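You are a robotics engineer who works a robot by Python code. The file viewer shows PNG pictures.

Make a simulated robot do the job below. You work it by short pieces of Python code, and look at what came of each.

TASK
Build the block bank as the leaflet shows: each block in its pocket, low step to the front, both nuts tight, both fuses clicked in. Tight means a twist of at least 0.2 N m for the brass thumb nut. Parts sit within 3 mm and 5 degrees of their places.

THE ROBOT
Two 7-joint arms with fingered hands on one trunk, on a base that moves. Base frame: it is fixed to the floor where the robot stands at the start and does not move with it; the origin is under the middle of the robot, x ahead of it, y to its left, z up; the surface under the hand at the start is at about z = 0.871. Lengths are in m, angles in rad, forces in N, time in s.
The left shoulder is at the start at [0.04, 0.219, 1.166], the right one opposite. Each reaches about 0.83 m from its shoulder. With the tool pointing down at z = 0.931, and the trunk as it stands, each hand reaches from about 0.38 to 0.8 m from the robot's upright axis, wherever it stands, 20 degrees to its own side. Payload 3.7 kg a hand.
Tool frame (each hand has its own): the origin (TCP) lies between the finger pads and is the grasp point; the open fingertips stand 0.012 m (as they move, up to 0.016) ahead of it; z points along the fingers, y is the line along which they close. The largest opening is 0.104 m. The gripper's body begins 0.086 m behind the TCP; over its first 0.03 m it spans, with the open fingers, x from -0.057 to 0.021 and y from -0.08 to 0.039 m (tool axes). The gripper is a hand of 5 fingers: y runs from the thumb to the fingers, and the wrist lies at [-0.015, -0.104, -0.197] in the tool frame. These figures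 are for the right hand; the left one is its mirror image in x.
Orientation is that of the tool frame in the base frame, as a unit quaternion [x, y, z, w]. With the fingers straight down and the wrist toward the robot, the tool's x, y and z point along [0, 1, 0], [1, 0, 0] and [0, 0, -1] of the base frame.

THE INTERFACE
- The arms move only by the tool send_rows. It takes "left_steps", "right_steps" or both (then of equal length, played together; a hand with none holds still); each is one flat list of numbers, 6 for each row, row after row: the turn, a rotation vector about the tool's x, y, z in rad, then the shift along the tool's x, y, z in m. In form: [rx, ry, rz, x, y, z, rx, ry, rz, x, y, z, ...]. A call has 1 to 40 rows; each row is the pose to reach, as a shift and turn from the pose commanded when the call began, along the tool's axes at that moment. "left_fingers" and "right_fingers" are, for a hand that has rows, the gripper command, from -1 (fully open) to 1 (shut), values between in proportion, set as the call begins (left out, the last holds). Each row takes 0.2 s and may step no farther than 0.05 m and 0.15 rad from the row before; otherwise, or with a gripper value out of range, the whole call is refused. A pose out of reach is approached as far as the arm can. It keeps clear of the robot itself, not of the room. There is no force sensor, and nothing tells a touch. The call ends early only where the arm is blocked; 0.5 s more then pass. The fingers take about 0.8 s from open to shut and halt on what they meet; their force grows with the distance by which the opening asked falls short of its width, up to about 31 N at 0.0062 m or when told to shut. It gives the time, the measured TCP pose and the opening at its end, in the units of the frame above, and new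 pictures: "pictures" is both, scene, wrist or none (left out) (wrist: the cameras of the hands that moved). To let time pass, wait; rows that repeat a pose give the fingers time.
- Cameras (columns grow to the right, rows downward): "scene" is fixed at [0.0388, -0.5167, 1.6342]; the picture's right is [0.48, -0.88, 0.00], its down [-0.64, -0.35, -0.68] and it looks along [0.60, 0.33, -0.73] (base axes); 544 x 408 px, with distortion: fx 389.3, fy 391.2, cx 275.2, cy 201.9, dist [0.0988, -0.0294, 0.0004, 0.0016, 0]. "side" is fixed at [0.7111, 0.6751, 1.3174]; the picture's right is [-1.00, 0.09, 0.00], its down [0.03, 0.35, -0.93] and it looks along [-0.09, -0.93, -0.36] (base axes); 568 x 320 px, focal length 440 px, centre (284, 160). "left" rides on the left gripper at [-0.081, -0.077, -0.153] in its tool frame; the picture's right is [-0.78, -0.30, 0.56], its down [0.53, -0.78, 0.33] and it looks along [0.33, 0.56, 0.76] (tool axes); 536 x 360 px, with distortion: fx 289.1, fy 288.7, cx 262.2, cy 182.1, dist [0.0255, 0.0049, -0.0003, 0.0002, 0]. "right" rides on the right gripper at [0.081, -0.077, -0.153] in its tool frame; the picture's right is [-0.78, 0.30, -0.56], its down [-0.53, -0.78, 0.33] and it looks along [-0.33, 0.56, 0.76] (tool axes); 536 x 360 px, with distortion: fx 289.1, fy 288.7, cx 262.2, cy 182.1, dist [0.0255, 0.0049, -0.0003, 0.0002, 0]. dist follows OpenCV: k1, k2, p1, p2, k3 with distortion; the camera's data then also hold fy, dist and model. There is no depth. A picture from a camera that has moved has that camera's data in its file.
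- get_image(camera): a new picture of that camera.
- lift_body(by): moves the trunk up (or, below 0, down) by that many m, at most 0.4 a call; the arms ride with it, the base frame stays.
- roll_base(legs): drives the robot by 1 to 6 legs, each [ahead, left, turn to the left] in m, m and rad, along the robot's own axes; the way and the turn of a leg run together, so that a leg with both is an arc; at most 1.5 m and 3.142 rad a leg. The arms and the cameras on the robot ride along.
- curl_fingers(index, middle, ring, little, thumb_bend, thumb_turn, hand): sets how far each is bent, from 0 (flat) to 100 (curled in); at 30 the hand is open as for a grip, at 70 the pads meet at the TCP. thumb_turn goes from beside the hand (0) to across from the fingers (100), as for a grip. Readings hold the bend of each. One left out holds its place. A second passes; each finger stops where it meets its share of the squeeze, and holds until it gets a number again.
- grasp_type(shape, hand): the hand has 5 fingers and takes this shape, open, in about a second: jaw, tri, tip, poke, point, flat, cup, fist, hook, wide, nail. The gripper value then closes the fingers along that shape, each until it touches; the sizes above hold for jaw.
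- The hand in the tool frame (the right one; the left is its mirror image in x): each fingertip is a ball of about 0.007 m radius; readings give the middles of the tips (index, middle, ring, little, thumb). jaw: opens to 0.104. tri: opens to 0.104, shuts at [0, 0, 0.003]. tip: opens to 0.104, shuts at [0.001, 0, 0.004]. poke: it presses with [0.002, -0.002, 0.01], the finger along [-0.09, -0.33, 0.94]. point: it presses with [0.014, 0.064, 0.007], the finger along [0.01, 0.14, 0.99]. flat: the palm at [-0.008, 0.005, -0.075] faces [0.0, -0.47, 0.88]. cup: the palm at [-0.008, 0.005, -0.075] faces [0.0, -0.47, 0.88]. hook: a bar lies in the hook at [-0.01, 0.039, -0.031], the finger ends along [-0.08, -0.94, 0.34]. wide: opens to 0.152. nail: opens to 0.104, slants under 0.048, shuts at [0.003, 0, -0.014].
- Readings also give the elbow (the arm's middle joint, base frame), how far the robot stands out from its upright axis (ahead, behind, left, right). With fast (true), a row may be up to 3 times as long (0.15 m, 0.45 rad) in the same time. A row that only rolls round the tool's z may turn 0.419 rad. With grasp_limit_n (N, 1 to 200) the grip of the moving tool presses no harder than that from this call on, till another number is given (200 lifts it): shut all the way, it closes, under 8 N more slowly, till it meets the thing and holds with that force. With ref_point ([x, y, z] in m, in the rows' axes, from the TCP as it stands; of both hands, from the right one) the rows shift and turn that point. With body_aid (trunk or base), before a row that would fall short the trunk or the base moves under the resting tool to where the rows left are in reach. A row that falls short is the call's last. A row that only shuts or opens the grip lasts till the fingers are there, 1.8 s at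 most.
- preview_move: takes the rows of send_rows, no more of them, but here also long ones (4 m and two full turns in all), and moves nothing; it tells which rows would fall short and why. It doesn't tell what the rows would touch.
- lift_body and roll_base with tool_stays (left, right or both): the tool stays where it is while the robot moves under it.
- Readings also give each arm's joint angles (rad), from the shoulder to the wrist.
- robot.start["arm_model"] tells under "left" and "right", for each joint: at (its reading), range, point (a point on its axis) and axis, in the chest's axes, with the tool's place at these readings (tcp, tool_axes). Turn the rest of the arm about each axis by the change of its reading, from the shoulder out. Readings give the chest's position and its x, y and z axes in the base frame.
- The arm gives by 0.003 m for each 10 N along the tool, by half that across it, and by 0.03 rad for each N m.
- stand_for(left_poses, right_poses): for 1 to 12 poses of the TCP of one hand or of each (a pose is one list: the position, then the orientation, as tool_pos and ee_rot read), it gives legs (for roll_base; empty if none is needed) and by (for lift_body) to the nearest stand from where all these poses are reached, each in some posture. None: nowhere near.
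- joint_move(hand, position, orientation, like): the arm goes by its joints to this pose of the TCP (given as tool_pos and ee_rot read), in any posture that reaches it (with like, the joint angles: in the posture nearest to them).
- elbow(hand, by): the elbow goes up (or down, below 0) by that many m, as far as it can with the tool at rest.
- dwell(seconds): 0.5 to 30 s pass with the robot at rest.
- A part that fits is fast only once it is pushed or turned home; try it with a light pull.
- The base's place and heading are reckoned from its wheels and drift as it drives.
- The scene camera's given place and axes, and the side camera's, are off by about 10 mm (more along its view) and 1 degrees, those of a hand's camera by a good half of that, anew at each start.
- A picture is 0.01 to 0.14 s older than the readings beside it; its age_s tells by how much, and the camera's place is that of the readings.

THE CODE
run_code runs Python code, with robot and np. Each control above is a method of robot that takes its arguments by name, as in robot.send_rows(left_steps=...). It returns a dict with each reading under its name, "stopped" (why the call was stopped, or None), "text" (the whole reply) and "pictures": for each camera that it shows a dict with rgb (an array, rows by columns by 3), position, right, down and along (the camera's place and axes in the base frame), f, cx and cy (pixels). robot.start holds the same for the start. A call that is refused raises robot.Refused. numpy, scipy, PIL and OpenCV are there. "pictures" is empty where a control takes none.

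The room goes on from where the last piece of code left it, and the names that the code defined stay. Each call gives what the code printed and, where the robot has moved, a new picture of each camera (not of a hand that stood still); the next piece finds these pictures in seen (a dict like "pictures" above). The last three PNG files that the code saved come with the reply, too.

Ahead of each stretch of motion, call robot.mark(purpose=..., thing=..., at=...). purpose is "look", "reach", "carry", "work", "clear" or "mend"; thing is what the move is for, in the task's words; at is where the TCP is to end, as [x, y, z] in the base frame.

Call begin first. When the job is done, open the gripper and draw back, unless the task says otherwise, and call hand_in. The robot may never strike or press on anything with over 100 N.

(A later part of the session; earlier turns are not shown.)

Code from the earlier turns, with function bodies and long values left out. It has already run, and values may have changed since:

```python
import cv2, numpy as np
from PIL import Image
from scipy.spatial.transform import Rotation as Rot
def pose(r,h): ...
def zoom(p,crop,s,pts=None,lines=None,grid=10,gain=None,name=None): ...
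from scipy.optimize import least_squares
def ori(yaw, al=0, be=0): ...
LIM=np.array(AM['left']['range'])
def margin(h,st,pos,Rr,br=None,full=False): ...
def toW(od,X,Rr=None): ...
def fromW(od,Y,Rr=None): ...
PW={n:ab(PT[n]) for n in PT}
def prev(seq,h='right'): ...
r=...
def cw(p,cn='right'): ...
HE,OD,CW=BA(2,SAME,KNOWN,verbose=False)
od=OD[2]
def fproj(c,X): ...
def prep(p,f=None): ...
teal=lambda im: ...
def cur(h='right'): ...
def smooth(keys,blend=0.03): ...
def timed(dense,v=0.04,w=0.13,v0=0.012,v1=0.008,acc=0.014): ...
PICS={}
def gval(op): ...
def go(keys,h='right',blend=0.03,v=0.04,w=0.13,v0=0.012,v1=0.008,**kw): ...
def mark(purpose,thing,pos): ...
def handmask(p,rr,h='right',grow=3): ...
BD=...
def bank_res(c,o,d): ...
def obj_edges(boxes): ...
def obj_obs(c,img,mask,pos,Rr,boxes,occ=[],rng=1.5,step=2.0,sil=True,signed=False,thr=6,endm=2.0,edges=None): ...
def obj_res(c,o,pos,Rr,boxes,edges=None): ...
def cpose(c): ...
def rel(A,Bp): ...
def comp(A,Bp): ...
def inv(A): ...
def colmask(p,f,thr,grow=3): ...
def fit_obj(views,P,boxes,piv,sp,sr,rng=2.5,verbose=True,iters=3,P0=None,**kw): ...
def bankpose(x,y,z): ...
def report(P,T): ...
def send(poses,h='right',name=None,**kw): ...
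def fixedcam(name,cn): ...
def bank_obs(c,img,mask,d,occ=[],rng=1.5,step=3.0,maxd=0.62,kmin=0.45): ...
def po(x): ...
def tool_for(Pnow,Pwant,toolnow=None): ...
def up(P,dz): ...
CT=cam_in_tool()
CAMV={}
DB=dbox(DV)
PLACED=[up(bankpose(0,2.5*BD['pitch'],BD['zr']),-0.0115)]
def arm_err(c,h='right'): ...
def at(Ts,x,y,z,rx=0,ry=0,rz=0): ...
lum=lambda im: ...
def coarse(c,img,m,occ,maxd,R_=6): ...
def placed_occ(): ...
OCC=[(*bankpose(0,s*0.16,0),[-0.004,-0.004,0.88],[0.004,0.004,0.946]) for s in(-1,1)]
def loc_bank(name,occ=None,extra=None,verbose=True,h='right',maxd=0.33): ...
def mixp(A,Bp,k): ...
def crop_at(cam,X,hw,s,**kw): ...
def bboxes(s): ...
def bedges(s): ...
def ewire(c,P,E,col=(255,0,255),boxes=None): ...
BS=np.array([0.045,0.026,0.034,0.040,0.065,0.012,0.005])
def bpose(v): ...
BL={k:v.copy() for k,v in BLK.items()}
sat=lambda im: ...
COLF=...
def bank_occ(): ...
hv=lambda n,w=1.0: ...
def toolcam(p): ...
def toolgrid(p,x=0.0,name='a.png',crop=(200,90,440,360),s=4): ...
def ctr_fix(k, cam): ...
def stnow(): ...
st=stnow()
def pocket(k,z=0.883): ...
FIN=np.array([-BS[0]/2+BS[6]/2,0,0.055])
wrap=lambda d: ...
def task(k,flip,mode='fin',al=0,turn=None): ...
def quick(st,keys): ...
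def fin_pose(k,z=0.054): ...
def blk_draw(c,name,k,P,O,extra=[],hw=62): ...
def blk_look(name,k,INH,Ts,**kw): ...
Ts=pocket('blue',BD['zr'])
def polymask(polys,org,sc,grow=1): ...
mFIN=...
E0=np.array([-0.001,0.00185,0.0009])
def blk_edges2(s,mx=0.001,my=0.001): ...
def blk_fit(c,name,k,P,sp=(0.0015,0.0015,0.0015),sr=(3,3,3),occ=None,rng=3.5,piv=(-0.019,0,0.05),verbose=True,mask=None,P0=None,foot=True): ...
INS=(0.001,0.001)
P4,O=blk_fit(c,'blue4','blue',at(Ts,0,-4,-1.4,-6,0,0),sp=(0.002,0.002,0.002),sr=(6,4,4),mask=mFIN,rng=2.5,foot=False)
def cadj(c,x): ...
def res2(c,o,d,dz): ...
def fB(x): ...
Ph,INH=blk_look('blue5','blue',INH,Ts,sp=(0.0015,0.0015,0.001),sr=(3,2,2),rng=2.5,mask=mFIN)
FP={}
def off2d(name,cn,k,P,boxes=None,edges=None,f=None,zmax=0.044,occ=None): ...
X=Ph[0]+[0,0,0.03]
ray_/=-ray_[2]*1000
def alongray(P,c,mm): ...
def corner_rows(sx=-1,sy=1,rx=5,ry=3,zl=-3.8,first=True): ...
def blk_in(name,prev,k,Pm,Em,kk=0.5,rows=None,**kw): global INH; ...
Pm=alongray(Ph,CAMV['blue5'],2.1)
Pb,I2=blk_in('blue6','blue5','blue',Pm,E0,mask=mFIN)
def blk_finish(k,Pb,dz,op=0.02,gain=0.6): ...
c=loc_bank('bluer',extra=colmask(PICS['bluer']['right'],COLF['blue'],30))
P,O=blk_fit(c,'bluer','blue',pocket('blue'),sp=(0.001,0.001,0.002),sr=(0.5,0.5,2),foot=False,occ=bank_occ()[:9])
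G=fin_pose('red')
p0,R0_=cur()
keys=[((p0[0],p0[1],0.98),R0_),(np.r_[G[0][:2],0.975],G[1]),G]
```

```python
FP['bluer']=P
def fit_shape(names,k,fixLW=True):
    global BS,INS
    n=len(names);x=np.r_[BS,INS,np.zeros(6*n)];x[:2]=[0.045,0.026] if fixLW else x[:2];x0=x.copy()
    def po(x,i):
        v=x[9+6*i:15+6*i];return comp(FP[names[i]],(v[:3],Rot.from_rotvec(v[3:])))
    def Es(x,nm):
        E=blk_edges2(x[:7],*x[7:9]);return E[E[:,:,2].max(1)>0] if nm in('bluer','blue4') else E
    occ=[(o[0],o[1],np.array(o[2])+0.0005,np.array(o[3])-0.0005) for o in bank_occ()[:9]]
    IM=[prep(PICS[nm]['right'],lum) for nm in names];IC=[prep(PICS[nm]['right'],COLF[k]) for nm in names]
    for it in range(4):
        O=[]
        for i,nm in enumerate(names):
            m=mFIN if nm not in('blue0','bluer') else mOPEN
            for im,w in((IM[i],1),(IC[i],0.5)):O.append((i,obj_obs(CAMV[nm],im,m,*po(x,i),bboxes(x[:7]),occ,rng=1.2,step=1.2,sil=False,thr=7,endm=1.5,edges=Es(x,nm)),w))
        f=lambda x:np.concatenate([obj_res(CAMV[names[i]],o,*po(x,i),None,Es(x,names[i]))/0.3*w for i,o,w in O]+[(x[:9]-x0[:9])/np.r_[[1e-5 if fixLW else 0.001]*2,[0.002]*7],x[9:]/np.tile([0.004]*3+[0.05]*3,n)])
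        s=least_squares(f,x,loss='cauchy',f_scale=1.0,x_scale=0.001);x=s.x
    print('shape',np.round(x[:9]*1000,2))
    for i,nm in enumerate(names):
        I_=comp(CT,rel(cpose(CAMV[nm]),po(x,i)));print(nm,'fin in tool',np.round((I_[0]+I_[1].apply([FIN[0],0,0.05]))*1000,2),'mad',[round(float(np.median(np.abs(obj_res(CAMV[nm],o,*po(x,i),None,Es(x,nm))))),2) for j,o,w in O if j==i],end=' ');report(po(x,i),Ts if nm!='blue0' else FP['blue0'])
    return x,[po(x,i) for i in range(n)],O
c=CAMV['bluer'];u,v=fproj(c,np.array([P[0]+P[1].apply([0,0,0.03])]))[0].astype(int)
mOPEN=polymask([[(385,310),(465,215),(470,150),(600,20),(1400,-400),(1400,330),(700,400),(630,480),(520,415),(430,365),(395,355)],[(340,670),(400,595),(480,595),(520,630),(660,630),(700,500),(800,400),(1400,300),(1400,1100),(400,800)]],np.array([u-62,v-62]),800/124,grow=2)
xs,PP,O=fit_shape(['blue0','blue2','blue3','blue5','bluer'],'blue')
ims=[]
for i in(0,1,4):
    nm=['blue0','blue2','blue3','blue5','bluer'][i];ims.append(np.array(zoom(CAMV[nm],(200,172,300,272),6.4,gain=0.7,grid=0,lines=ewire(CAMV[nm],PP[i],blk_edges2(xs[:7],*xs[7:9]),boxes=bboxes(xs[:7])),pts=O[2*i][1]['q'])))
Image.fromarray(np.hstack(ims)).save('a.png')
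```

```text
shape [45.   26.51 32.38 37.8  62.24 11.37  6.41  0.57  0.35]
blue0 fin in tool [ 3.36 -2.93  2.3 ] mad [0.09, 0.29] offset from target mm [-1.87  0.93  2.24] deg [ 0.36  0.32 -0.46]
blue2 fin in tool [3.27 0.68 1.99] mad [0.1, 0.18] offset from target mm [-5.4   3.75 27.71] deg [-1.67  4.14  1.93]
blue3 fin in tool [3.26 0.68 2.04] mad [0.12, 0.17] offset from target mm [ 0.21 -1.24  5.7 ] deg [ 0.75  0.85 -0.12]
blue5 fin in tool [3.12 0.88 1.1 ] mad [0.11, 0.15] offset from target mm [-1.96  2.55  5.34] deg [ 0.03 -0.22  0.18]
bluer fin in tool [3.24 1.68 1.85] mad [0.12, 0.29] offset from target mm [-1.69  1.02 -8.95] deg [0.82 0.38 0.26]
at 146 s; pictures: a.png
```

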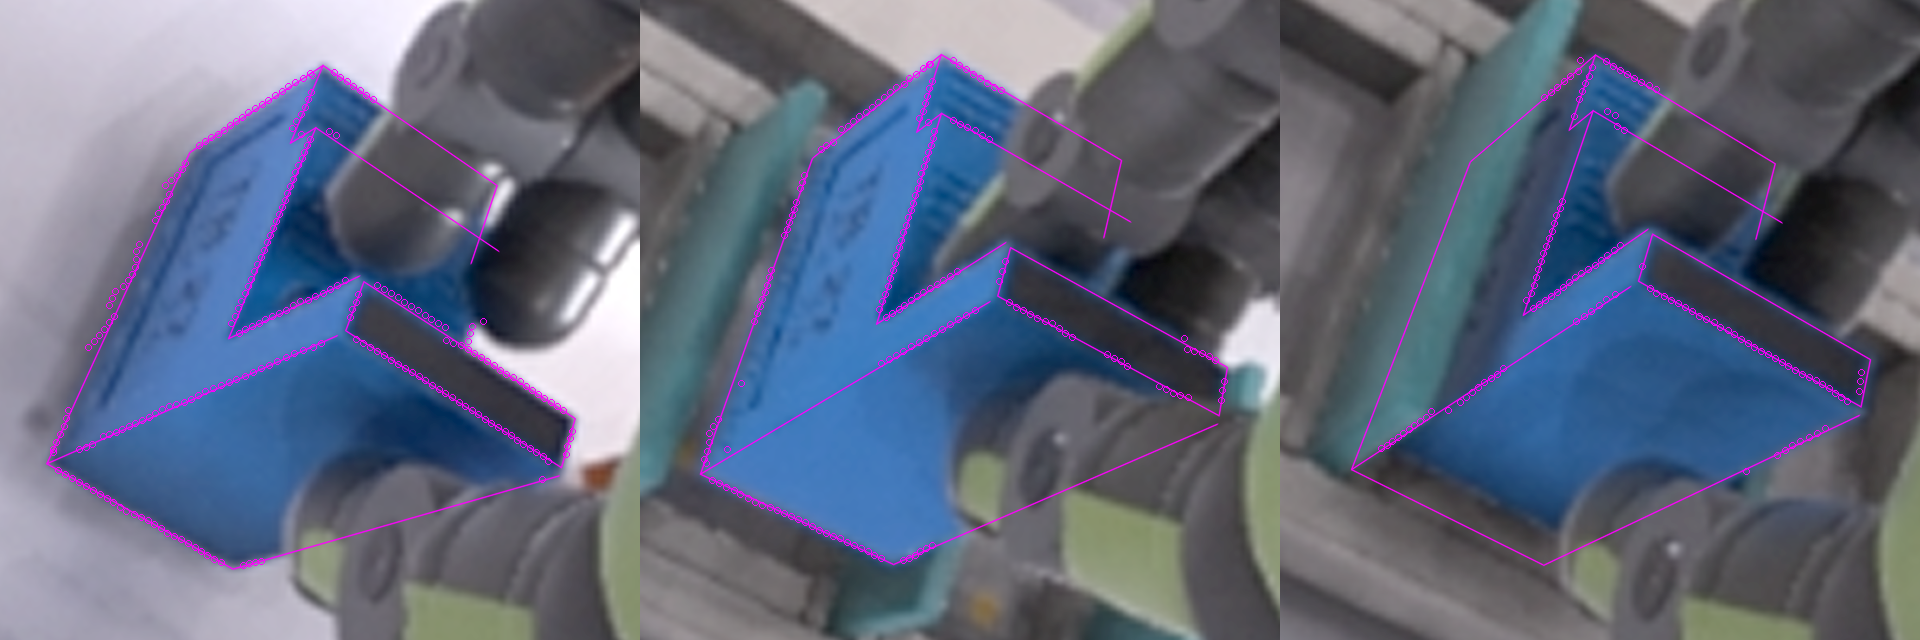

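```python
BS=xs[:7]*1.011;INS=tuple(xs[7:9]);FIN=np.array([-BS[0]/2+BS[6]/2,0,0.055]);print(BS,FIN)
def fin_tool(P,z=0.054):
    y=np.degrees(P[1].as_euler('ZYX')[0]);return (P[0]+P[1].apply([FIN[0]+0.001,0,z]),ori(y))
def camsel(name):
    """camera from the readings' mean of picture data and commanded pose"""
    return cw(PICS[name]['right'])
def blk_seen(name,k,mask=None,rng=6,c=None):
    c=camsel(name) if c is None else c;CAMV[name]=c;p=PICS[name]['right'];P=bpose(BL[k])
    m=handmask(p,PICS[name]['r'],grow=1) if mask is None else mask
    occ=[(*bpose(BL[j]),*b_) for j in BL if j!=k for b_ in bboxes(BS)]
    P1,O=fit_obj([(c,prep(p,COLF[k]),m,occ)],P,bboxes(BS),[0,0,0],[0.004,0.004,0.0005],[0.3,0.3,3],rng=rng,signed=True,thr=4,iters=4,verbose=False,edges=bedges(BS),step=1.5)
    P2,O=blk_fit(c,name,k,P,sp=(0.004,0.004,0.001),sr=(0.3,0.3,3),piv=(0,0,0),P0=P1,rng=1.5,occ=occ,mask=m);report(P2,P);print('arm err',np.round(arm_err(c)*1000,2))
    blk_draw(c,name,k,P2,O);return P2
G=fin_tool(bpose(BL['red']));p0,R0_=cur()
mark('reach','red block',G[0])
keys=[((p0[0],p0[1],0.982),R0_),(np.r_[G[0][:2],0.978],G[1]),up(G,0.028)]
go(keys,blend=0.025,v0=0.012,v1=0.008,name='red0')
P=blk_seen('red0','red')
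```

```text
[0.0455 0.0268 0.0327 0.0382 0.0629 0.0115 0.0065] [-0.0195  0.      0.055 ]
t 150.7 rows 17 W [ 0.4032 -0.2585  0.954 ] err mm [-1.8  1.3  1. ] deg [ 0.16 -0.03  0.18] gap 0.02 q [2.602, 1.51, 0.623, 2.309, 2.154, 1.789, 1.101] chest 1.1651
obj fit [159, 158] mad [0.31, 0.21] d mm [ 6.06 -0.27  1.41] deg [ 0.1  -4.98  1.42] sd [0.22 0.17 0.56] [0.13 0.1  0.17]
offset from target mm [ 6.06 -0.27  1.41] deg [ 0.1  -4.98  1.42]
arm err [0.23 0.28 0.95]
at 151 s; pictures: scene, right, side, a.png
```

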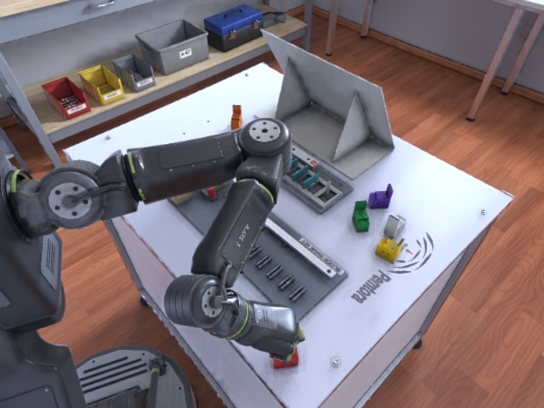

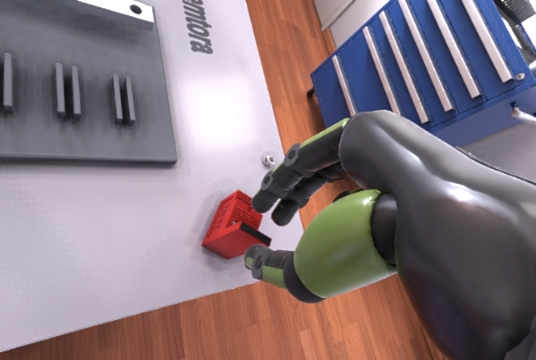

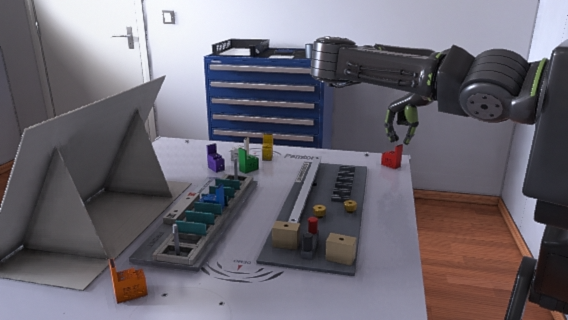

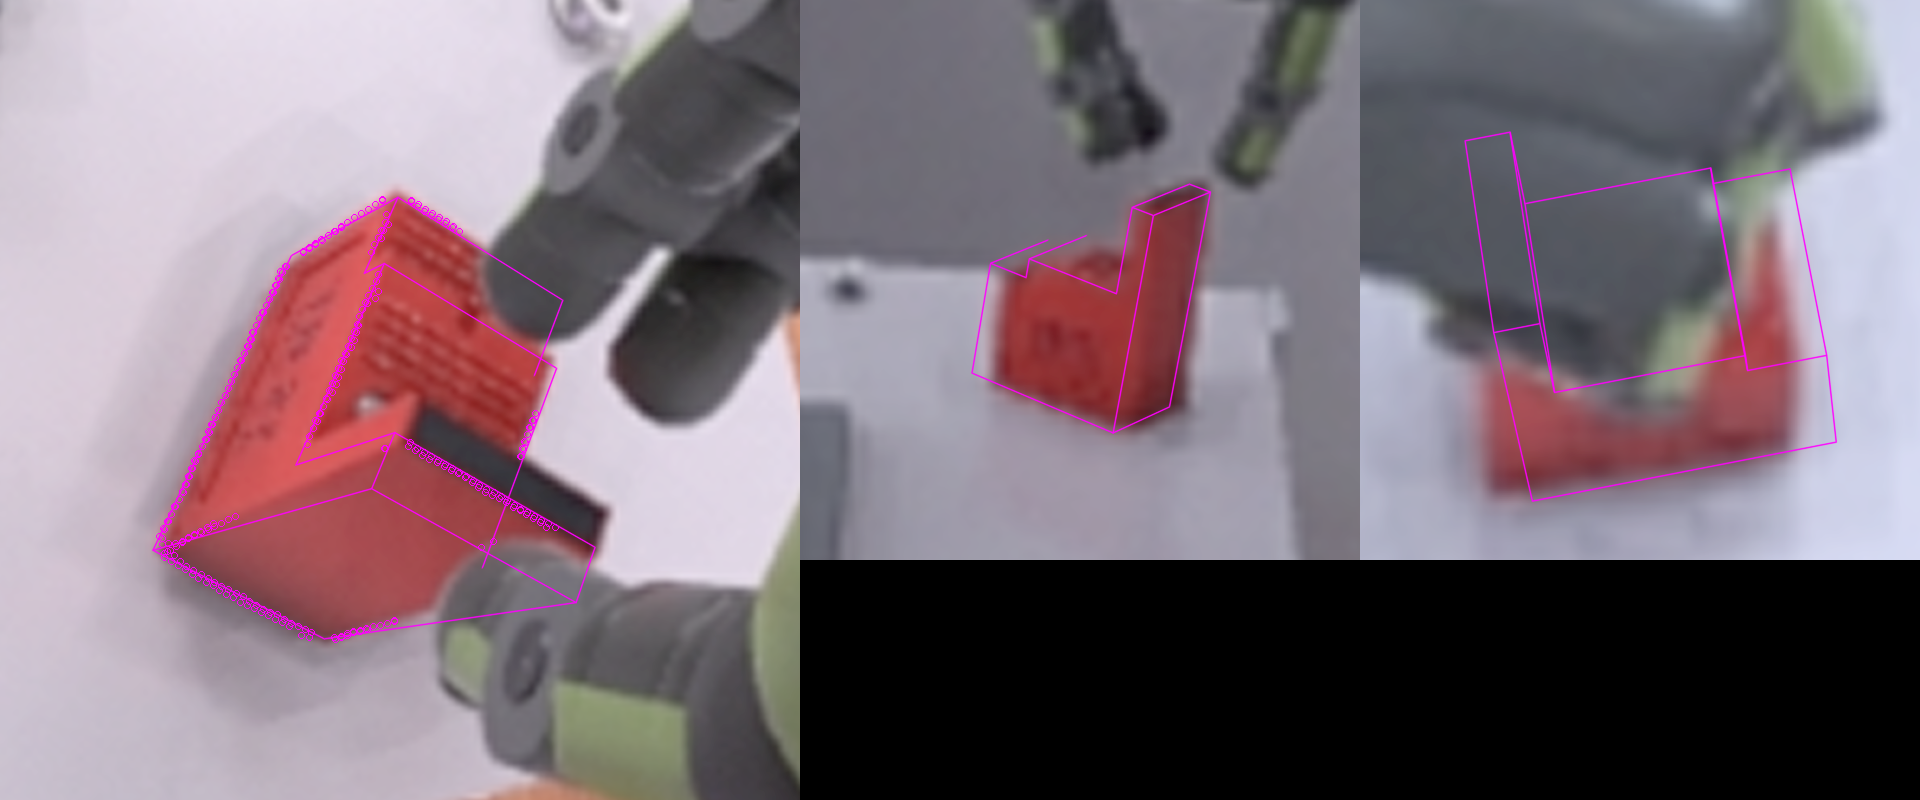

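```python
def rob(e): return np.sign(e)*np.sqrt(2*(np.sqrt(1+e*e)-1))
def fit_obj(views,P,boxes,piv,sp,sr,rng=2.5,verbose=True,iters=3,P0=None,**kw):
    piv=np.array(piv,float)
    def po(x):
        Rn=P[1]*Rot.from_rotvec(x[3:]);return P[0]+P[1].apply(piv+x[:3])-Rn.apply(piv),Rn
    x=np.zeros(6)
    if P0 is not None:x=np.r_[P[1].inv().apply(P0[0]+P0[1].apply(piv)-P[0])-piv,(P[1].inv()*P0[1]).as_rotvec()]
    for it in range(iters):
        O=[obj_obs(c,img,m,*po(x),boxes,occ,rng=rng if it==0 else max(1.2,rng/1.6**it),**kw) for c,img,m,occ in views]
        f=lambda x:np.concatenate([rob(obj_res(v[0],o,*po(x),boxes,kw.get('edges'))/0.3)*0.5 for v,o in zip(views,O)]+[x[:3]/np.array(sp),x[3:]/np.radians(sr)])
        s=least_squares(f,x,x_scale=0.001);x=s.x
    cov=np.linalg.inv(s.jac.T@s.jac);sd=np.sqrt(np.diag(cov))
    if verbose:print('obj fit',[len(o['ids']) for o in O],'mad',[round(float(np.median(np.abs(obj_res(v[0],o,*po(x),boxes,kw.get('edges'))))),2) for v,o in zip(views,O) if len(o['ids'])],'d mm',np.round(x[:3]*1000,2),'deg',np.round(np.degrees(x[3:]),2),'sd',np.round(sd[:3]*1000,2),np.round(np.degrees(sd[3:]),2))
    return po(x),O
def sil(cam,P,boxes,shape):
    m=np.zeros(shape,np.uint8)
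    for lo,hi in boxes:
        C=np.array([[x,y,z] for x in(lo[0],hi[0]) for y in(lo[1],hi[1]) for z in(lo[2],hi[2])])
        cv2.fillConvexPoly(m,cv2.convexHull((fproj(cam,P[0]+P[1].apply(C))*16).astype(np.int32)),1,cv2.LINE_8,4)
    return m
def coarse_obj(c,im,m,P,boxes,R_=10,st_=1.0):
    s0=sil(c,P,boxes,im.shape);ring=cv2.dilate(s0,np.ones((31,31),np.uint8));ok=(ring>0)&(m==0)
    thr=0.5*(np.median(im[(s0>0)&(m==0)])+np.median(im[ok&(s0==0)]));g=np.clip(im-thr,-25,25)*ok;best=(-1e9,)
    for da in np.arange(-R_,R_+0.01,st_):
        for db in np.arange(-R_,R_+0.01,st_):
            Q=(P[0]+[da/1000,db/1000,0],P[1]);s=g[sil(c,Q,boxes,im.shape)>0].sum()
            if s>best[0]:best=(s,Q)
    return best[1]
def blk_seen(name,k,mask=None,c=None,P0=None):
    c=camsel(name) if c is None else c;CAMV[name]=c;p=PICS[name]['right'];P=bpose(BL[k])
    m=handmask(p,PICS[name]['r'],grow=1) if mask is None else mask
    occ=[(*bpose(BL[j]),*b_) for j in BL if j!=k for b_ in bboxes(BS)]
    P1=coarse_obj(c,COLF[k](p['rgb'].astype(float)),m,P,bboxes(BS)) if P0 is None else P0
    P2,O=blk_fit(c,name,k,P,sp=(0.006,0.006,0.001),sr=(0.2,0.2,3),piv=(0,0,0),P0=P1,rng=2.5,occ=occ,mask=m);report(P2,P);print('arm err',np.round(arm_err(c)*1000,2))
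    blk_draw(c,name,k,P2,O);return P2
P=blk_seen('red0','red',mask=mOPEN)
```

```text
obj fit [245, 227] mad [0.16, 0.13] d mm [ 5.83 -0.78 -0.2 ] deg [0.19 0.01 0.92] sd [0.17 0.12 0.35] [0.1  0.08 0.13]
offset from target mm [ 5.83 -0.78 -0.2 ] deg [0.19 0.01 0.92]
arm err [0.23 0.28 0.95]
at 151 s; pictures: a.png
```

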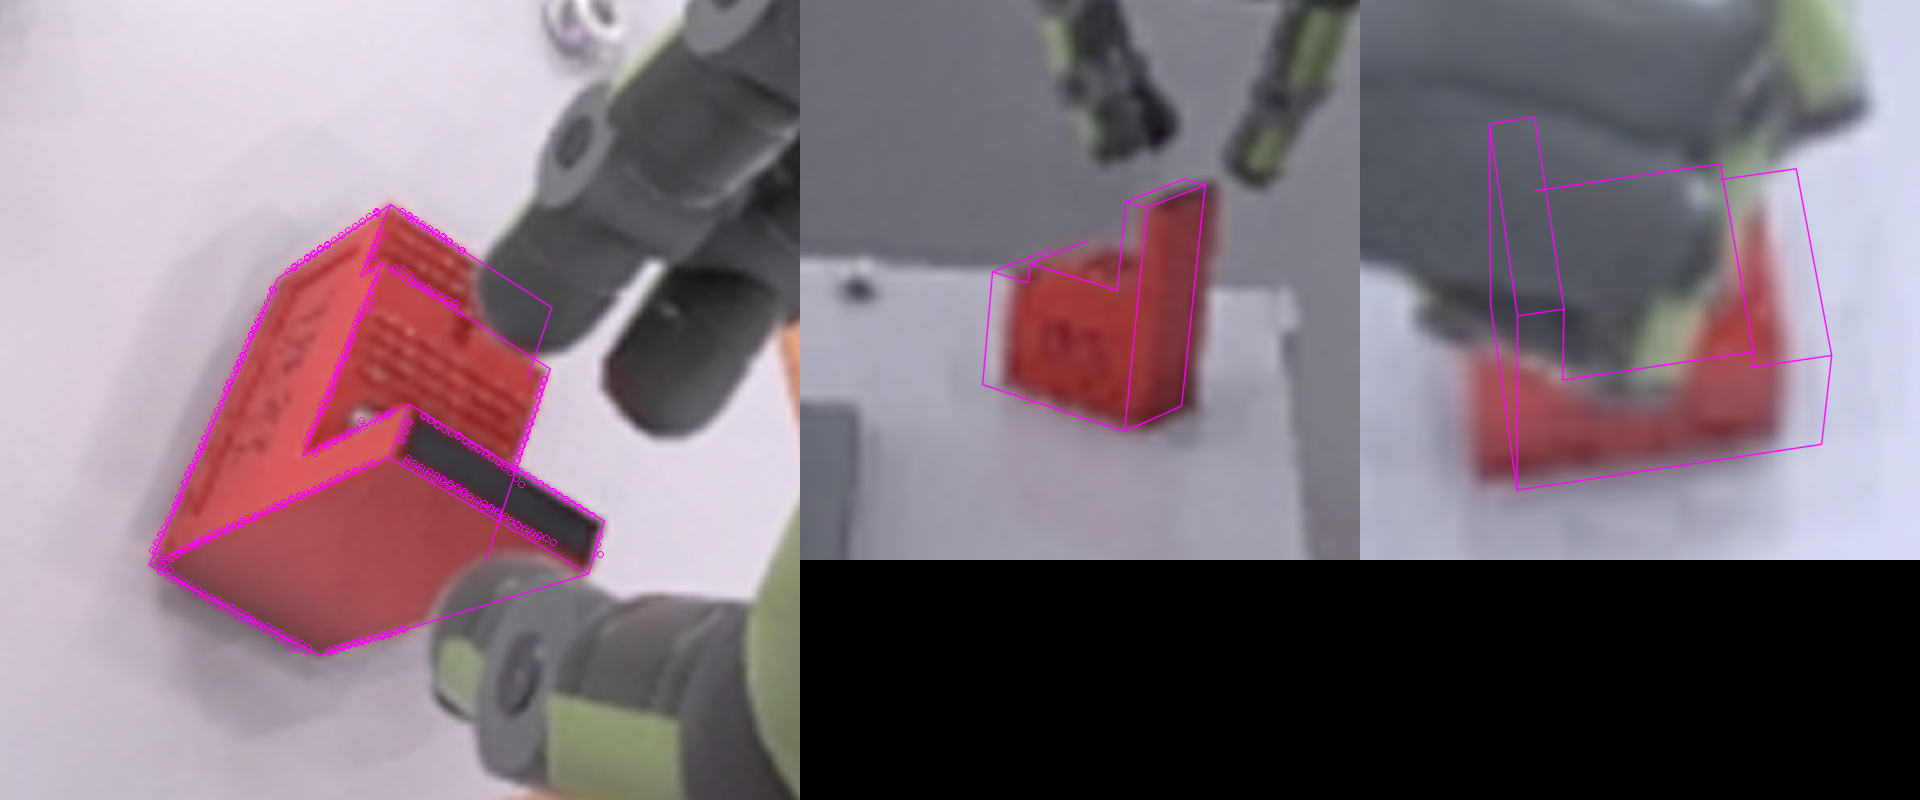

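```python
def grip_target(name,P,loc,intool,Rt,kk=0.5):
    """command that puts the point loc of the thing at intool (camera-derived tool axes)"""
    Tn=comp(cpose(CAMV[name]),inv(CT));X=P[0]+P[1].apply(loc);pos=X-Rt.apply(intool);e=Tn[0]-cur()[0]
    rd=toW(od,*pose(PICS[name]['r'],'right'))[0]-cur()[0]
    return (pos-e+kk*0.6*rd,Rt)
def yawof(P): return np.degrees(P[1].as_euler('ZYX')[0])
def intool(c,P,loc): I_=comp(CT,rel(cpose(c),P));return np.round((I_[0]+I_[1].apply(loc))*1000,2)
def fin_pick(k,P,hover=0.024,zt=1.012):
    global INH,Ts,Ph
    G=grip_target(k+'0',P,[FIN[0],0,0.05],[0.001,0.0012,0.0045],ori(yawof(P)))
    mark('reach',k+' block',G[0])
    go([up(G,0.016),G],blend=0.006,v=0.015,v0=0.01,v1=0.007,name=k+'1')
    c=cw(PICS[k+'1']['right']);P1,O=blk_fit(c,k+'1',k,P,sp=(0.003,0.003,0.001),sr=(0.3,0.3,1),piv=(0,0,0),mask=mOPEN,occ=[]);it=intool(c,P1,[FIN[0],0,0.05]);print('fin in tool',it)
    if abs(it[0]-1)>4 or abs(it[1]-1.2)>4:blk_draw(c,k+'1',k,P1,O);raise RuntimeError('off')
    send([cur()],fing=1,limit=10,name=k+'2');print(r['right_fingertips'])
    I_=comp(CT,rel(cpose(c),P1));I_=(I_[0]+[0,0.0015-it[1]/1000,0],I_[1])
    pv=np.array([FIN[0],0,0.05]);I_=comp(comp(comp(I_,(pv,Rot.identity())),(np.zeros(3),Rot.from_rotvec(np.radians([-0.5,3.0,1.0])))),(-pv,Rot.identity()))
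    INH=comp(inv(CT),I_);Ts=pocket(k,BD['zr'])
    T=comp(up(Ts,hover),inv(I_));T=(T[0]-E0,T[1]);p0,R0_=cur()
    mark('carry',k+' block',T[0]-[0,0,hover+0.011])
    go([(np.r_[p0[:2],zt],R0_),(np.r_[T[0][:2],zt],T[1]),T],blend=0.025,v0=0.008,v1=0.007,name=k+'3')
    Ph,INH=blk_look(k+'3',k,INH,Ts,sp=(0.0015,0.0015,0.0008),sr=(3,3,3),mask=mFIN);print('fin in tool',intool(CAMV[k+'3'],Ph,[FIN[0],0,0.05]))
E0=np.array([-0.0014,0.0013,0.0009])
fin_pick('red',P,hover=0.026)
```

```text
t 151.7 rows 3 W [ 0.4028 -0.2618  0.9265] err mm [-3.   1.8  1.8] deg [ 0.16 -0.03 -0.23] gap 0.02 q [2.644, 1.539, 0.675, 2.285, 2.225, 1.745, 1.065] chest 1.1651
obj fit [226, 212] mad [0.09, 0.11] d mm [ 0.15 -0.7  -1.05] deg [-0.02  0.09 -0.04] sd [0.17 0.12 0.35] [0.1  0.08 0.1 ]
fin in tool [0.46 2.71 4.81]
t 153.2 rows 1 W [ 0.403  -0.2616  0.9268] err mm [-2.8  2.1  2.1] deg [ 0.32 -0.05 -0.37] gap 0.0015 q [2.644, 1.538, 0.675, 2.286, 2.225, 1.744, 1.065] chest 1.1651
[[0.0085, 0.0061, 0.0043], [-0.008, 0.0074, 0.0043], [-0.0251, -0.0074, -0.0606], [-0.0347, -0.0082, -0.0663], [0.0003, -0.0103, 0.0024]]
t 157.3 rows 18 W [0.7645 0.0678 0.9738] err mm [-2.   2.5 -0.7] deg [-0.01  0.28 -0.36] gap 0.0023 q [1.96, 0.291, 1.737, 1.976, 2.072, 0.922, 1.747] chest 1.1647
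bank fit 263 mad 0.18 corr mm/mrad [-0.36 -1.96  2.11 10.34 21.27  4.51]
obj fit [172, 189] mad [0.13, 0.25] d mm [-1.26 -0.76  1.28] deg [-1.48  1.83  3.21] sd [0.23 0.18 0.38] [0.12 0.1  0.13]
offset from target mm [-5.22 -0.12 26.51] deg [-1.03  3.18  3.16]
arm err [-2.47  1.86  1.14] [[0.0085, 0.0061, 0.0043], [-0.008, 0.0074, 0.0043]] [-0.0015, -0.0106, 0.0031]
fin in tool [-0.34  0.32  3.45]
at 157 s; pictures: scene, right, side, a.png
```

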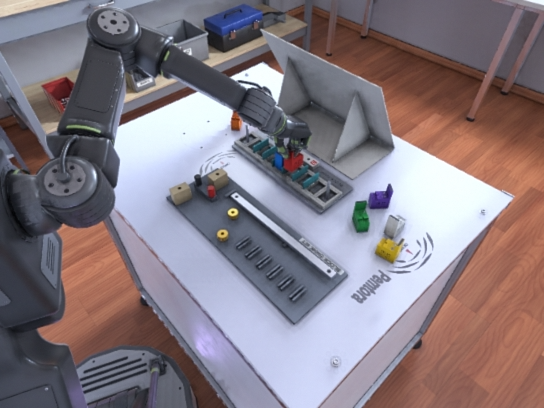

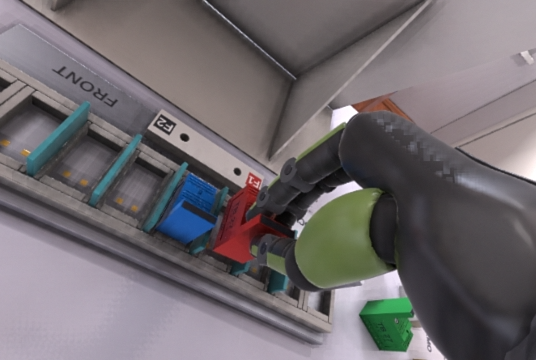

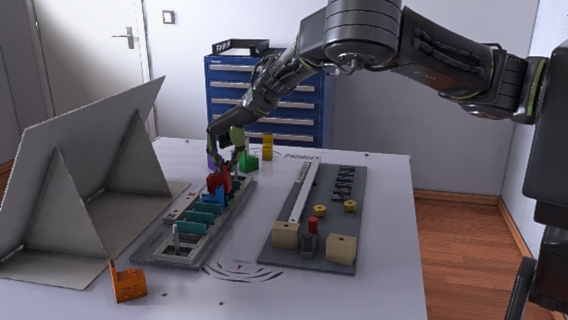

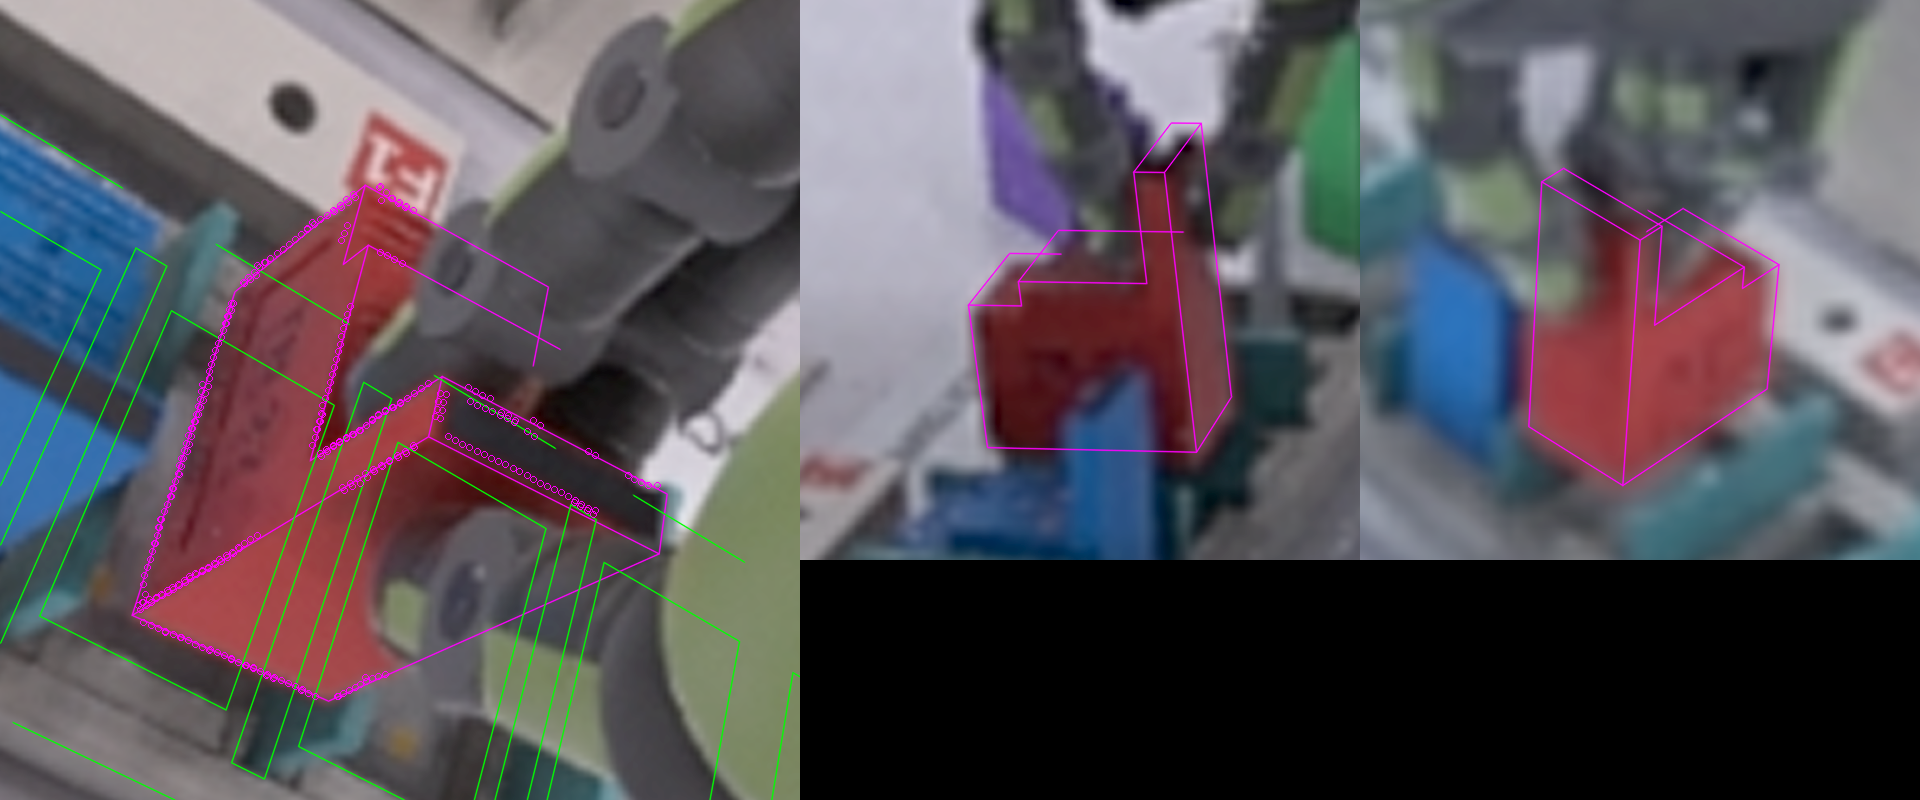

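```python
def anycol(p):
    im=p['rgb'].astype(float);return cv2.dilate((sat(im)>32).astype(np.uint8),np.ones((5,5),np.uint8))
vn=['d1s','d2s','d3s','d4s','d4a','d5s','d5a','d6s','d6a','blue2','blue3','blue5','blue6','bluer','red3']
VO={}
for n in vn:
    p=PICS[n]['right'];m=handmask(p,PICS[n]['r'])|anycol(p)
    VO[n]=bank_obs(CAMV[n],prep(p,lum),m,BD,OCC[:2],rng=1.3,maxd=0.33,step=2.5)
def toolM(n,w=0.5):
    return mixp(toW(od,*fromW(PICS[n]['od'],*PICS[n]['cmd'])),toW(od,*pose(PICS[n]['r'],'right')),w)
def camfrom(p,Pc):
    q=dict(p);q['position']=Pc[0];q['right'],q['down'],q['along']=Pc[1].as_matrix().T;return q
TM={n:toolM(n) for n in vn};bk=['a','b','psi','zr','pitch','pw','pl','sw','sl','ro']
def unp(x):
    return dict(BD,**dict(zip(bk,x[6:16]))),comp(CT,(x[:3],Rot.from_rotvec(x[3:6])))
def camx(n,ct,v): return camfrom(PICS[n]['right'],comp((TM[n][0]+v[:3],Rot.from_rotvec(v[3:])*TM[n][1]),ct))
def fB(x):
    d,ct=unp(x);out=[x[:3]/0.004,x[3:6]/0.01,[(d['zr']-0.8947)/0.002]]
    for i,n in enumerate(vn):
        v=x[16+6*i:22+6*i];out+=[rob(bank_res(camx(n,ct,v),VO[n],d)/0.25)*0.35,v[:3]/0.0008,v[3:]/0.0025]
    return np.concatenate(out)
x=np.r_[np.zeros(6),[BD[k] for k in bk],np.zeros(6*len(vn))];s=least_squares(fB,x,x_scale=0.001);x=s.x
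sd=np.sqrt(np.diag(np.linalg.inv(s.jac.T@s.jac)));d,ct=unp(x)
print('dCT',np.round(x[:6]*1000,2),'sd',np.round(sd[:6]*1000,2),ct[0]);print({k:(round((d[k]-BD[k])*1000,2),round(sd[6+i]*1000,2)) for i,k in enumerate(bk)})
for i,n in enumerate(vn):
    v=x[16+6*i:22+6*i];print(n,np.round(v*1000,2),len(VO[n]['ids']),round(float(np.median(np.abs(bank_res(camx(n,ct,v),VO[n],d)))),3),round(float(np.median(np.abs(bank_res(CAMV[n],VO[n],BD)))),3))
```

```text
dCT [ 0.39  0.84 -1.15 -1.55 -2.32 -2.71] sd [1.02 0.87 1.53 2.29 1.78 2.79] [ 0.0785 -0.0804 -0.1473]
{'a': (np.float64(0.35), np.float64(0.31)), 'b': (np.float64(-1.2), np.float64(0.31)), 'psi': (np.float64(2.55), np.float64(3.74)), 'zr': (np.float64(0.16), np.float64(1.73)), 'pitch': (np.float64(-0.13), np.float64(0.15)), 'pw': (np.float64(0.05), np.float64(0.06)), 'pl': (np.float64(0.11), np.float64(0.09)), 'sw': (np.float64(0.1), np.float64(0.02)), 'sl': (np.float64(0.07), np.float64(0.13)), 'ro': (np.float64(0.06), np.float64(0.14))}
d1s [-0.4  -0.28 -0.63 -0.32 -1.16  0.45] 329 0.13 0.152
d2s [-0.07  0.34 -0.51 -1.39 -1.1  -1.  ] 307 0.102 0.14
d3s [ 0.3   0.17 -0.36  0.06 -0.75 -1.19] 371 0.093 0.127
d4s [ 0.26 -0.04  0.31 -0.71 -0.51  0.5 ] 340 0.103 0.148
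d4a [ 0.46 -0.28 -0.07  1.28  0.54 -3.62] 324 0.089 0.16
d5s [ 0.25  0.24  0.36  1.13 -1.06 -0.7 ] 314 0.1 0.159
d5a [ 0.28 -0.    0.31  1.03 -1.24  0.35] 313 0.107 0.17
d6s [-1.53 -1.08  0.04  1.09 -0.41 -1.93] 237 0.123 0.152
d6a [ 0.42  0.89  0.69 -0.51 -1.44 -2.32] 221 0.128 0.169
blue2 [ 0.13  0.48 -0.33  0.43 -0.44  1.89] 346 0.143 0.165
blue3 [ 1.06  0.31  0.71  1.82 -0.03  0.88] 376 0.127 0.164
blue5 [ 0.01 -0.38 -0.39 -0.21  0.37  1.96] 372 0.126 0.159
blue6 [ 0.05 -0.34 -0.41  1.33  0.47  2.71] 369 0.102 0.153
bluer [-0.72 -0.3   0.29  1.45  0.59  1.97] 374 0.13 0.161
red3 [-0.51  0.27 -0.04  2.35  0.05  0.48] 263 0.13 0.176
at 157 s; pictures: none, as the robot has not moved
```

```python
fB2=lambda x:np.r_[fB(x),(x[10]-0.03995)/0.00005]
s=least_squares(fB2,x,x_scale=0.001);x=s.x;d,ct=unp(x);print(ct[0],{k:round((d[k]-BD[k])*1000,2) for k in bk})
Bo=bankpose(0,0,BD['zr']);BDold=dict(BD);CTold=CT;BD.update(d);CT=ct;Bn=bankpose(0,0,BD['zr']);GX=comp(Bn,inv(Bo));GX=(GX[0]*[1,1,0],GX[1])
for k_ in('S','Sd'):CW[k_]=camfrom(CW[k_],comp(GX,cpose(CW[k_])))
for k_ in PW:PW[k_]=comp(GX,(PW[k_],Rot.identity()))[0]
for k_ in BL:
    if BL[k_][0]<5:Q=comp(GX,bpose(BL[k_]));BL[k_]=np.r_[Q[0][:2],np.radians(yawof(Q))]
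PLACED[:]=[comp(GX,Q) for Q in PLACED];OCC[:]=[(*comp(GX,o[:2]),o[2],o[3]) for o in OCC]
def camx(n,ct,v): 
    T=toolM(n);return camfrom(PICS[n]['right'],comp((T[0]+v[:3],Rot.from_rotvec(v[3:])*T[1]),ct))
def camsel(n): return camx(n,CT,np.zeros(6))
def loc_bank(name,occ=None,extra=None,verbose=True,maxd=0.33,mask=None):
    p=PICS[name]['right'];m=(handmask(p,PICS[name]['r']) if mask is None else mask)|anycol(p);occ=placed_occ() if occ is None else occ
    if extra is not None:m=m|extra
    img=prep(p,lum);T0=toolM(name);cx_=lambda v:camfrom(p,comp((T0[0]+v[:3],Rot.from_rotvec(v[3:])*T0[1]),CT))
    x=np.zeros(6);x[:3]=coarse(cx_(x),lum(p['rgb'])[...,None],m,occ,maxd)
    for it in range(4):
        o=bank_obs(cx_(x),img,m,BD,occ,rng=2.0 if it==0 else 1.3,maxd=maxd,step=2.5)
        s=least_squares(lambda x:np.r_[rob(bank_res(cx_(x),o,BD)/0.25)*0.35,x[:3]/0.0012,x[3:]/0.002],x,x_scale=0.001);x=s.x
    c=cx_(x)
    if verbose:print('bank fit',len(o['ids']),'mad %.2f'%np.median(np.abs(bank_res(c,o,BD))),'corr mm/mrad',np.round(x*1000,2),'sd',np.round(np.sqrt(np.diag(np.linalg.inv(s.jac.T@s.jac)))[:3]*1000,2))
    return c
Ts=pocket('blue',BD['zr'])
for n,P in zip(['blue2','blue3','blue5','bluer'],PP[1:]):
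    Ii=rel(cpose(CAMV[n]),alongray(P,CAMV[n],2.2));c=loc_bank(n,occ=PLACED and [(*Q,*DB[0]) for Q in PLACED]+OCC[:2]);CAMV[n]=c
    P,O=blk_fit(c,n,'blue',comp(cpose(c),Ii),sp=(0.003,0.003,0.003),mask=mFIN if n!='bluer' else mOPEN,rng=1.5,foot=n!='bluer',occ=bank_occ()[:9],verbose=False);print(n,intool(c,P,[FIN[0],0,0.05]),end=' ');report(P,Ts)
for n,k,P in(('blue0','blue',FP['blue0']),('red1','red',comp(GX,bpose([0.4199+0.0042,-0.2706-0.004,np.radians(-35)])))):
    c=camsel(n);P0=coarse_obj(c,COLF[k](c['rgb'].astype(float)),mOPEN,P,bboxes(BS),6);P2,O=blk_fit(c,n,k,P,sp=(0.005,0.005,0.005),sr=(0.3,0.3,2),piv=(0,0,0),P0=P0,mask=mOPEN,occ=[],rng=2);print(n,'z',P2[0][2],intool(c,P2,[FIN[0],0,0.05]))
Ts=pocket('red',BD['zr'])
Ph,INH=blk_look('red3','red',INH,Ts,sp=(0.002,0.002,0.002),sr=(3,3,3),mask=mFIN,rng=1.5);print('fin in tool',intool(CAMV['red3'],Ph,[FIN[0],0,0.05]))
```

```text
[ 0.0788 -0.0807 -0.1479] {'a': np.float64(0.37), 'b': np.float64(-1.18), 'psi': np.float64(2.53), 'zr': np.float64(0.12), 'pitch': np.float64(0.01), 'pw': np.float64(0.1), 'pl': np.float64(0.18), 'sw': np.float64(0.11), 'sl': np.float64(0.17), 'ro': np.float64(0.18)}
bank fit 343 mad 0.14 corr mm/mrad [ 0.11  0.49 -0.18  0.4  -0.29  1.82] sd [0.15 0.17 0.19]
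blue2 [ 2.31 -0.41  3.13] offset from target mm [-4.67  2.44 25.9 ] deg [-1.36  4.07  2.  ]
bank fit 371 mad 0.12 corr mm/mrad [ 1.08  0.37  0.76  1.36 -0.07  0.69] sd [0.11 0.13 0.17]
blue3 [ 2.32 -0.39  3.16] offset from target mm [ 1.27 -2.09  3.54] deg [ 0.71  0.24 -0.18]
bank fit 371 mad 0.12 corr mm/mrad [ 0.   -0.35 -0.35 -0.24  0.23  1.93] sd [0.1  0.15 0.15]
blue5 [ 2.35 -0.44  1.74] offset from target mm [-1.1   1.88  3.76] deg [ 0.17 -0.7   0.13]
bank fit 373 mad 0.13 corr mm/mrad [-0.73 -0.26  0.29  1.21  0.35  1.82] sd [0.09 0.12 0.14]
bluer [2.73 0.02 1.96] offset from target mm [ -1.15   0.86 -10.11] deg [ 0.99 -0.04  0.61]
obj fit [246, 190] mad [0.13, 0.22] d mm [-1.73  1.49  0.35] deg [ 0.35  0.39 -0.26] sd [0.17 0.12 0.37] [0.11 0.08 0.12]
blue0 z 0.871349769259465 [ 2.42 -4.03  3.48]
obj fit [225, 211] mad [0.08, 0.11] d mm [-5.03 -0.05  0.73] deg [ 0.22  0.16 -0.15] sd [0.18 0.12 0.37] [0.1  0.08 0.1 ]
red1 z 0.8717338663227069 [0.43 0.92 3.79]
bank fit 255 mad 0.11 corr mm/mrad [-0.56  0.53  0.1   0.59 -0.33 -0.29] sd [0.15 0.23 0.22]
obj fit [173, 187] mad [0.13, 0.26] d mm [-0.32  0.24  0.53] deg [-0.06 -0.09 -0.03] sd [0.26 0.2  0.41] [0.12 0.11 0.13]
offset from target mm [-5.92  0.86 26.96] deg [-1.51  2.05  2.95]
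arm err [-1.57  1.78 -0.24] [[0.0085, 0.0061, 0.0043], [-0.008, 0.0074, 0.0043]] [-0.0015, -0.0106, 0.0031]
fin in tool [-0.09 -1.81  1.75]
at 157 s; pictures: a.png
```

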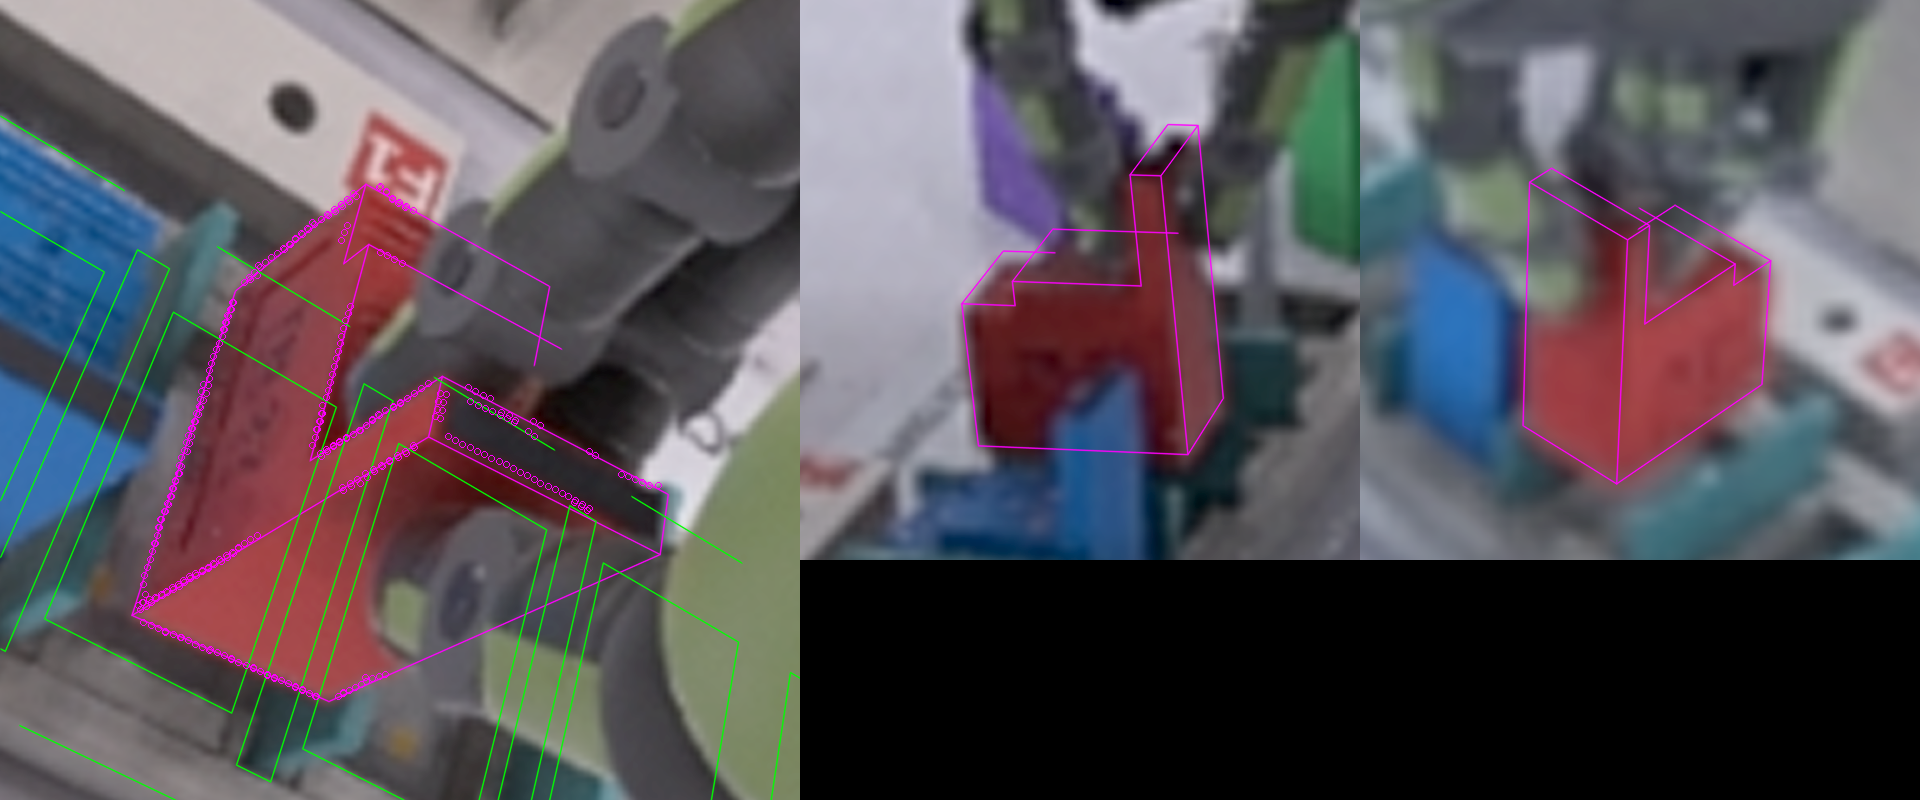

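```python
E0=np.zeros(3);ERR=np.zeros(3)
def blk_low(k,prev,name,Pm,kk=0.7,mask=None,sx=-1,sy=1,rx=5,ry=3,z=4.2):
    global Ph,INH
    INH=rel(cpose(CAMV[prev]),Pm);e=arm_err(CAMV[prev]);Pn=(Pm[0]-kk*e,Pm[1])
    T1=tool_for(Pn,at(Ts,0,0,18,-sy*rx*0.4,sx*ry*0.4));T2=tool_for(Pn,at(Ts,-sx*0.8,-sy*0.8,z,-sy*rx,sx*ry))
    go([T1,T2],blend=0.004,v=0.012,w=0.06,v0=0.008,v1=0.005,name=name)
    Ph,INH=blk_look(name,k,INH,Ts,sp=(0.0005,0.0005,0.0002),sr=(1,1,1),rng=1.5,mask=mFIN if mask is None else mask)
Pm=alongray(Ph,CAMV['red3'],1.4);report(Pm,Ts)
blk_low('red','red3','red4',Pm);print(intool(CAMV['red4'],Ph,[FIN[0],0,0.05]))
```

```text
offset from target mm [-5.06  0.19 25.56] deg [-1.51  2.05  2.95]
t 158.5 rows 3 W [0.7651 0.0699 0.9514] err mm [-1.5  0.2  0.3] deg [ 0.05  0.14 -0.15] gap 0.0023 q [1.84, 0.23, 1.813, 2.039, 2.327, 0.86, 1.658] chest 1.1647
bank fit 256 mad 0.14 corr mm/mrad [-0.06  0.81 -0.78 -0.21 -0.5  -0.29] sd [0.12 0.17 0.23]
obj fit [114, 133] mad [0.11, 0.14] d mm [-0.09  0.08  0.05] deg [0.3  0.57 0.38] sd [0.12 0.1  0.17] [0.17 0.09 0.16]
offset from target mm [-0.09  0.03  3.52] deg [-4.75 -2.48  0.47]
arm err [-0.81  0.93 -0.64] [[0.0085, 0.0061, 0.0043], [-0.008, 0.0074, 0.0043]] [-0.0015, -0.0106, 0.0031]
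[-0.68 -1.09  3.13]
at 159 s; pictures: scene, right, side, a.png
```

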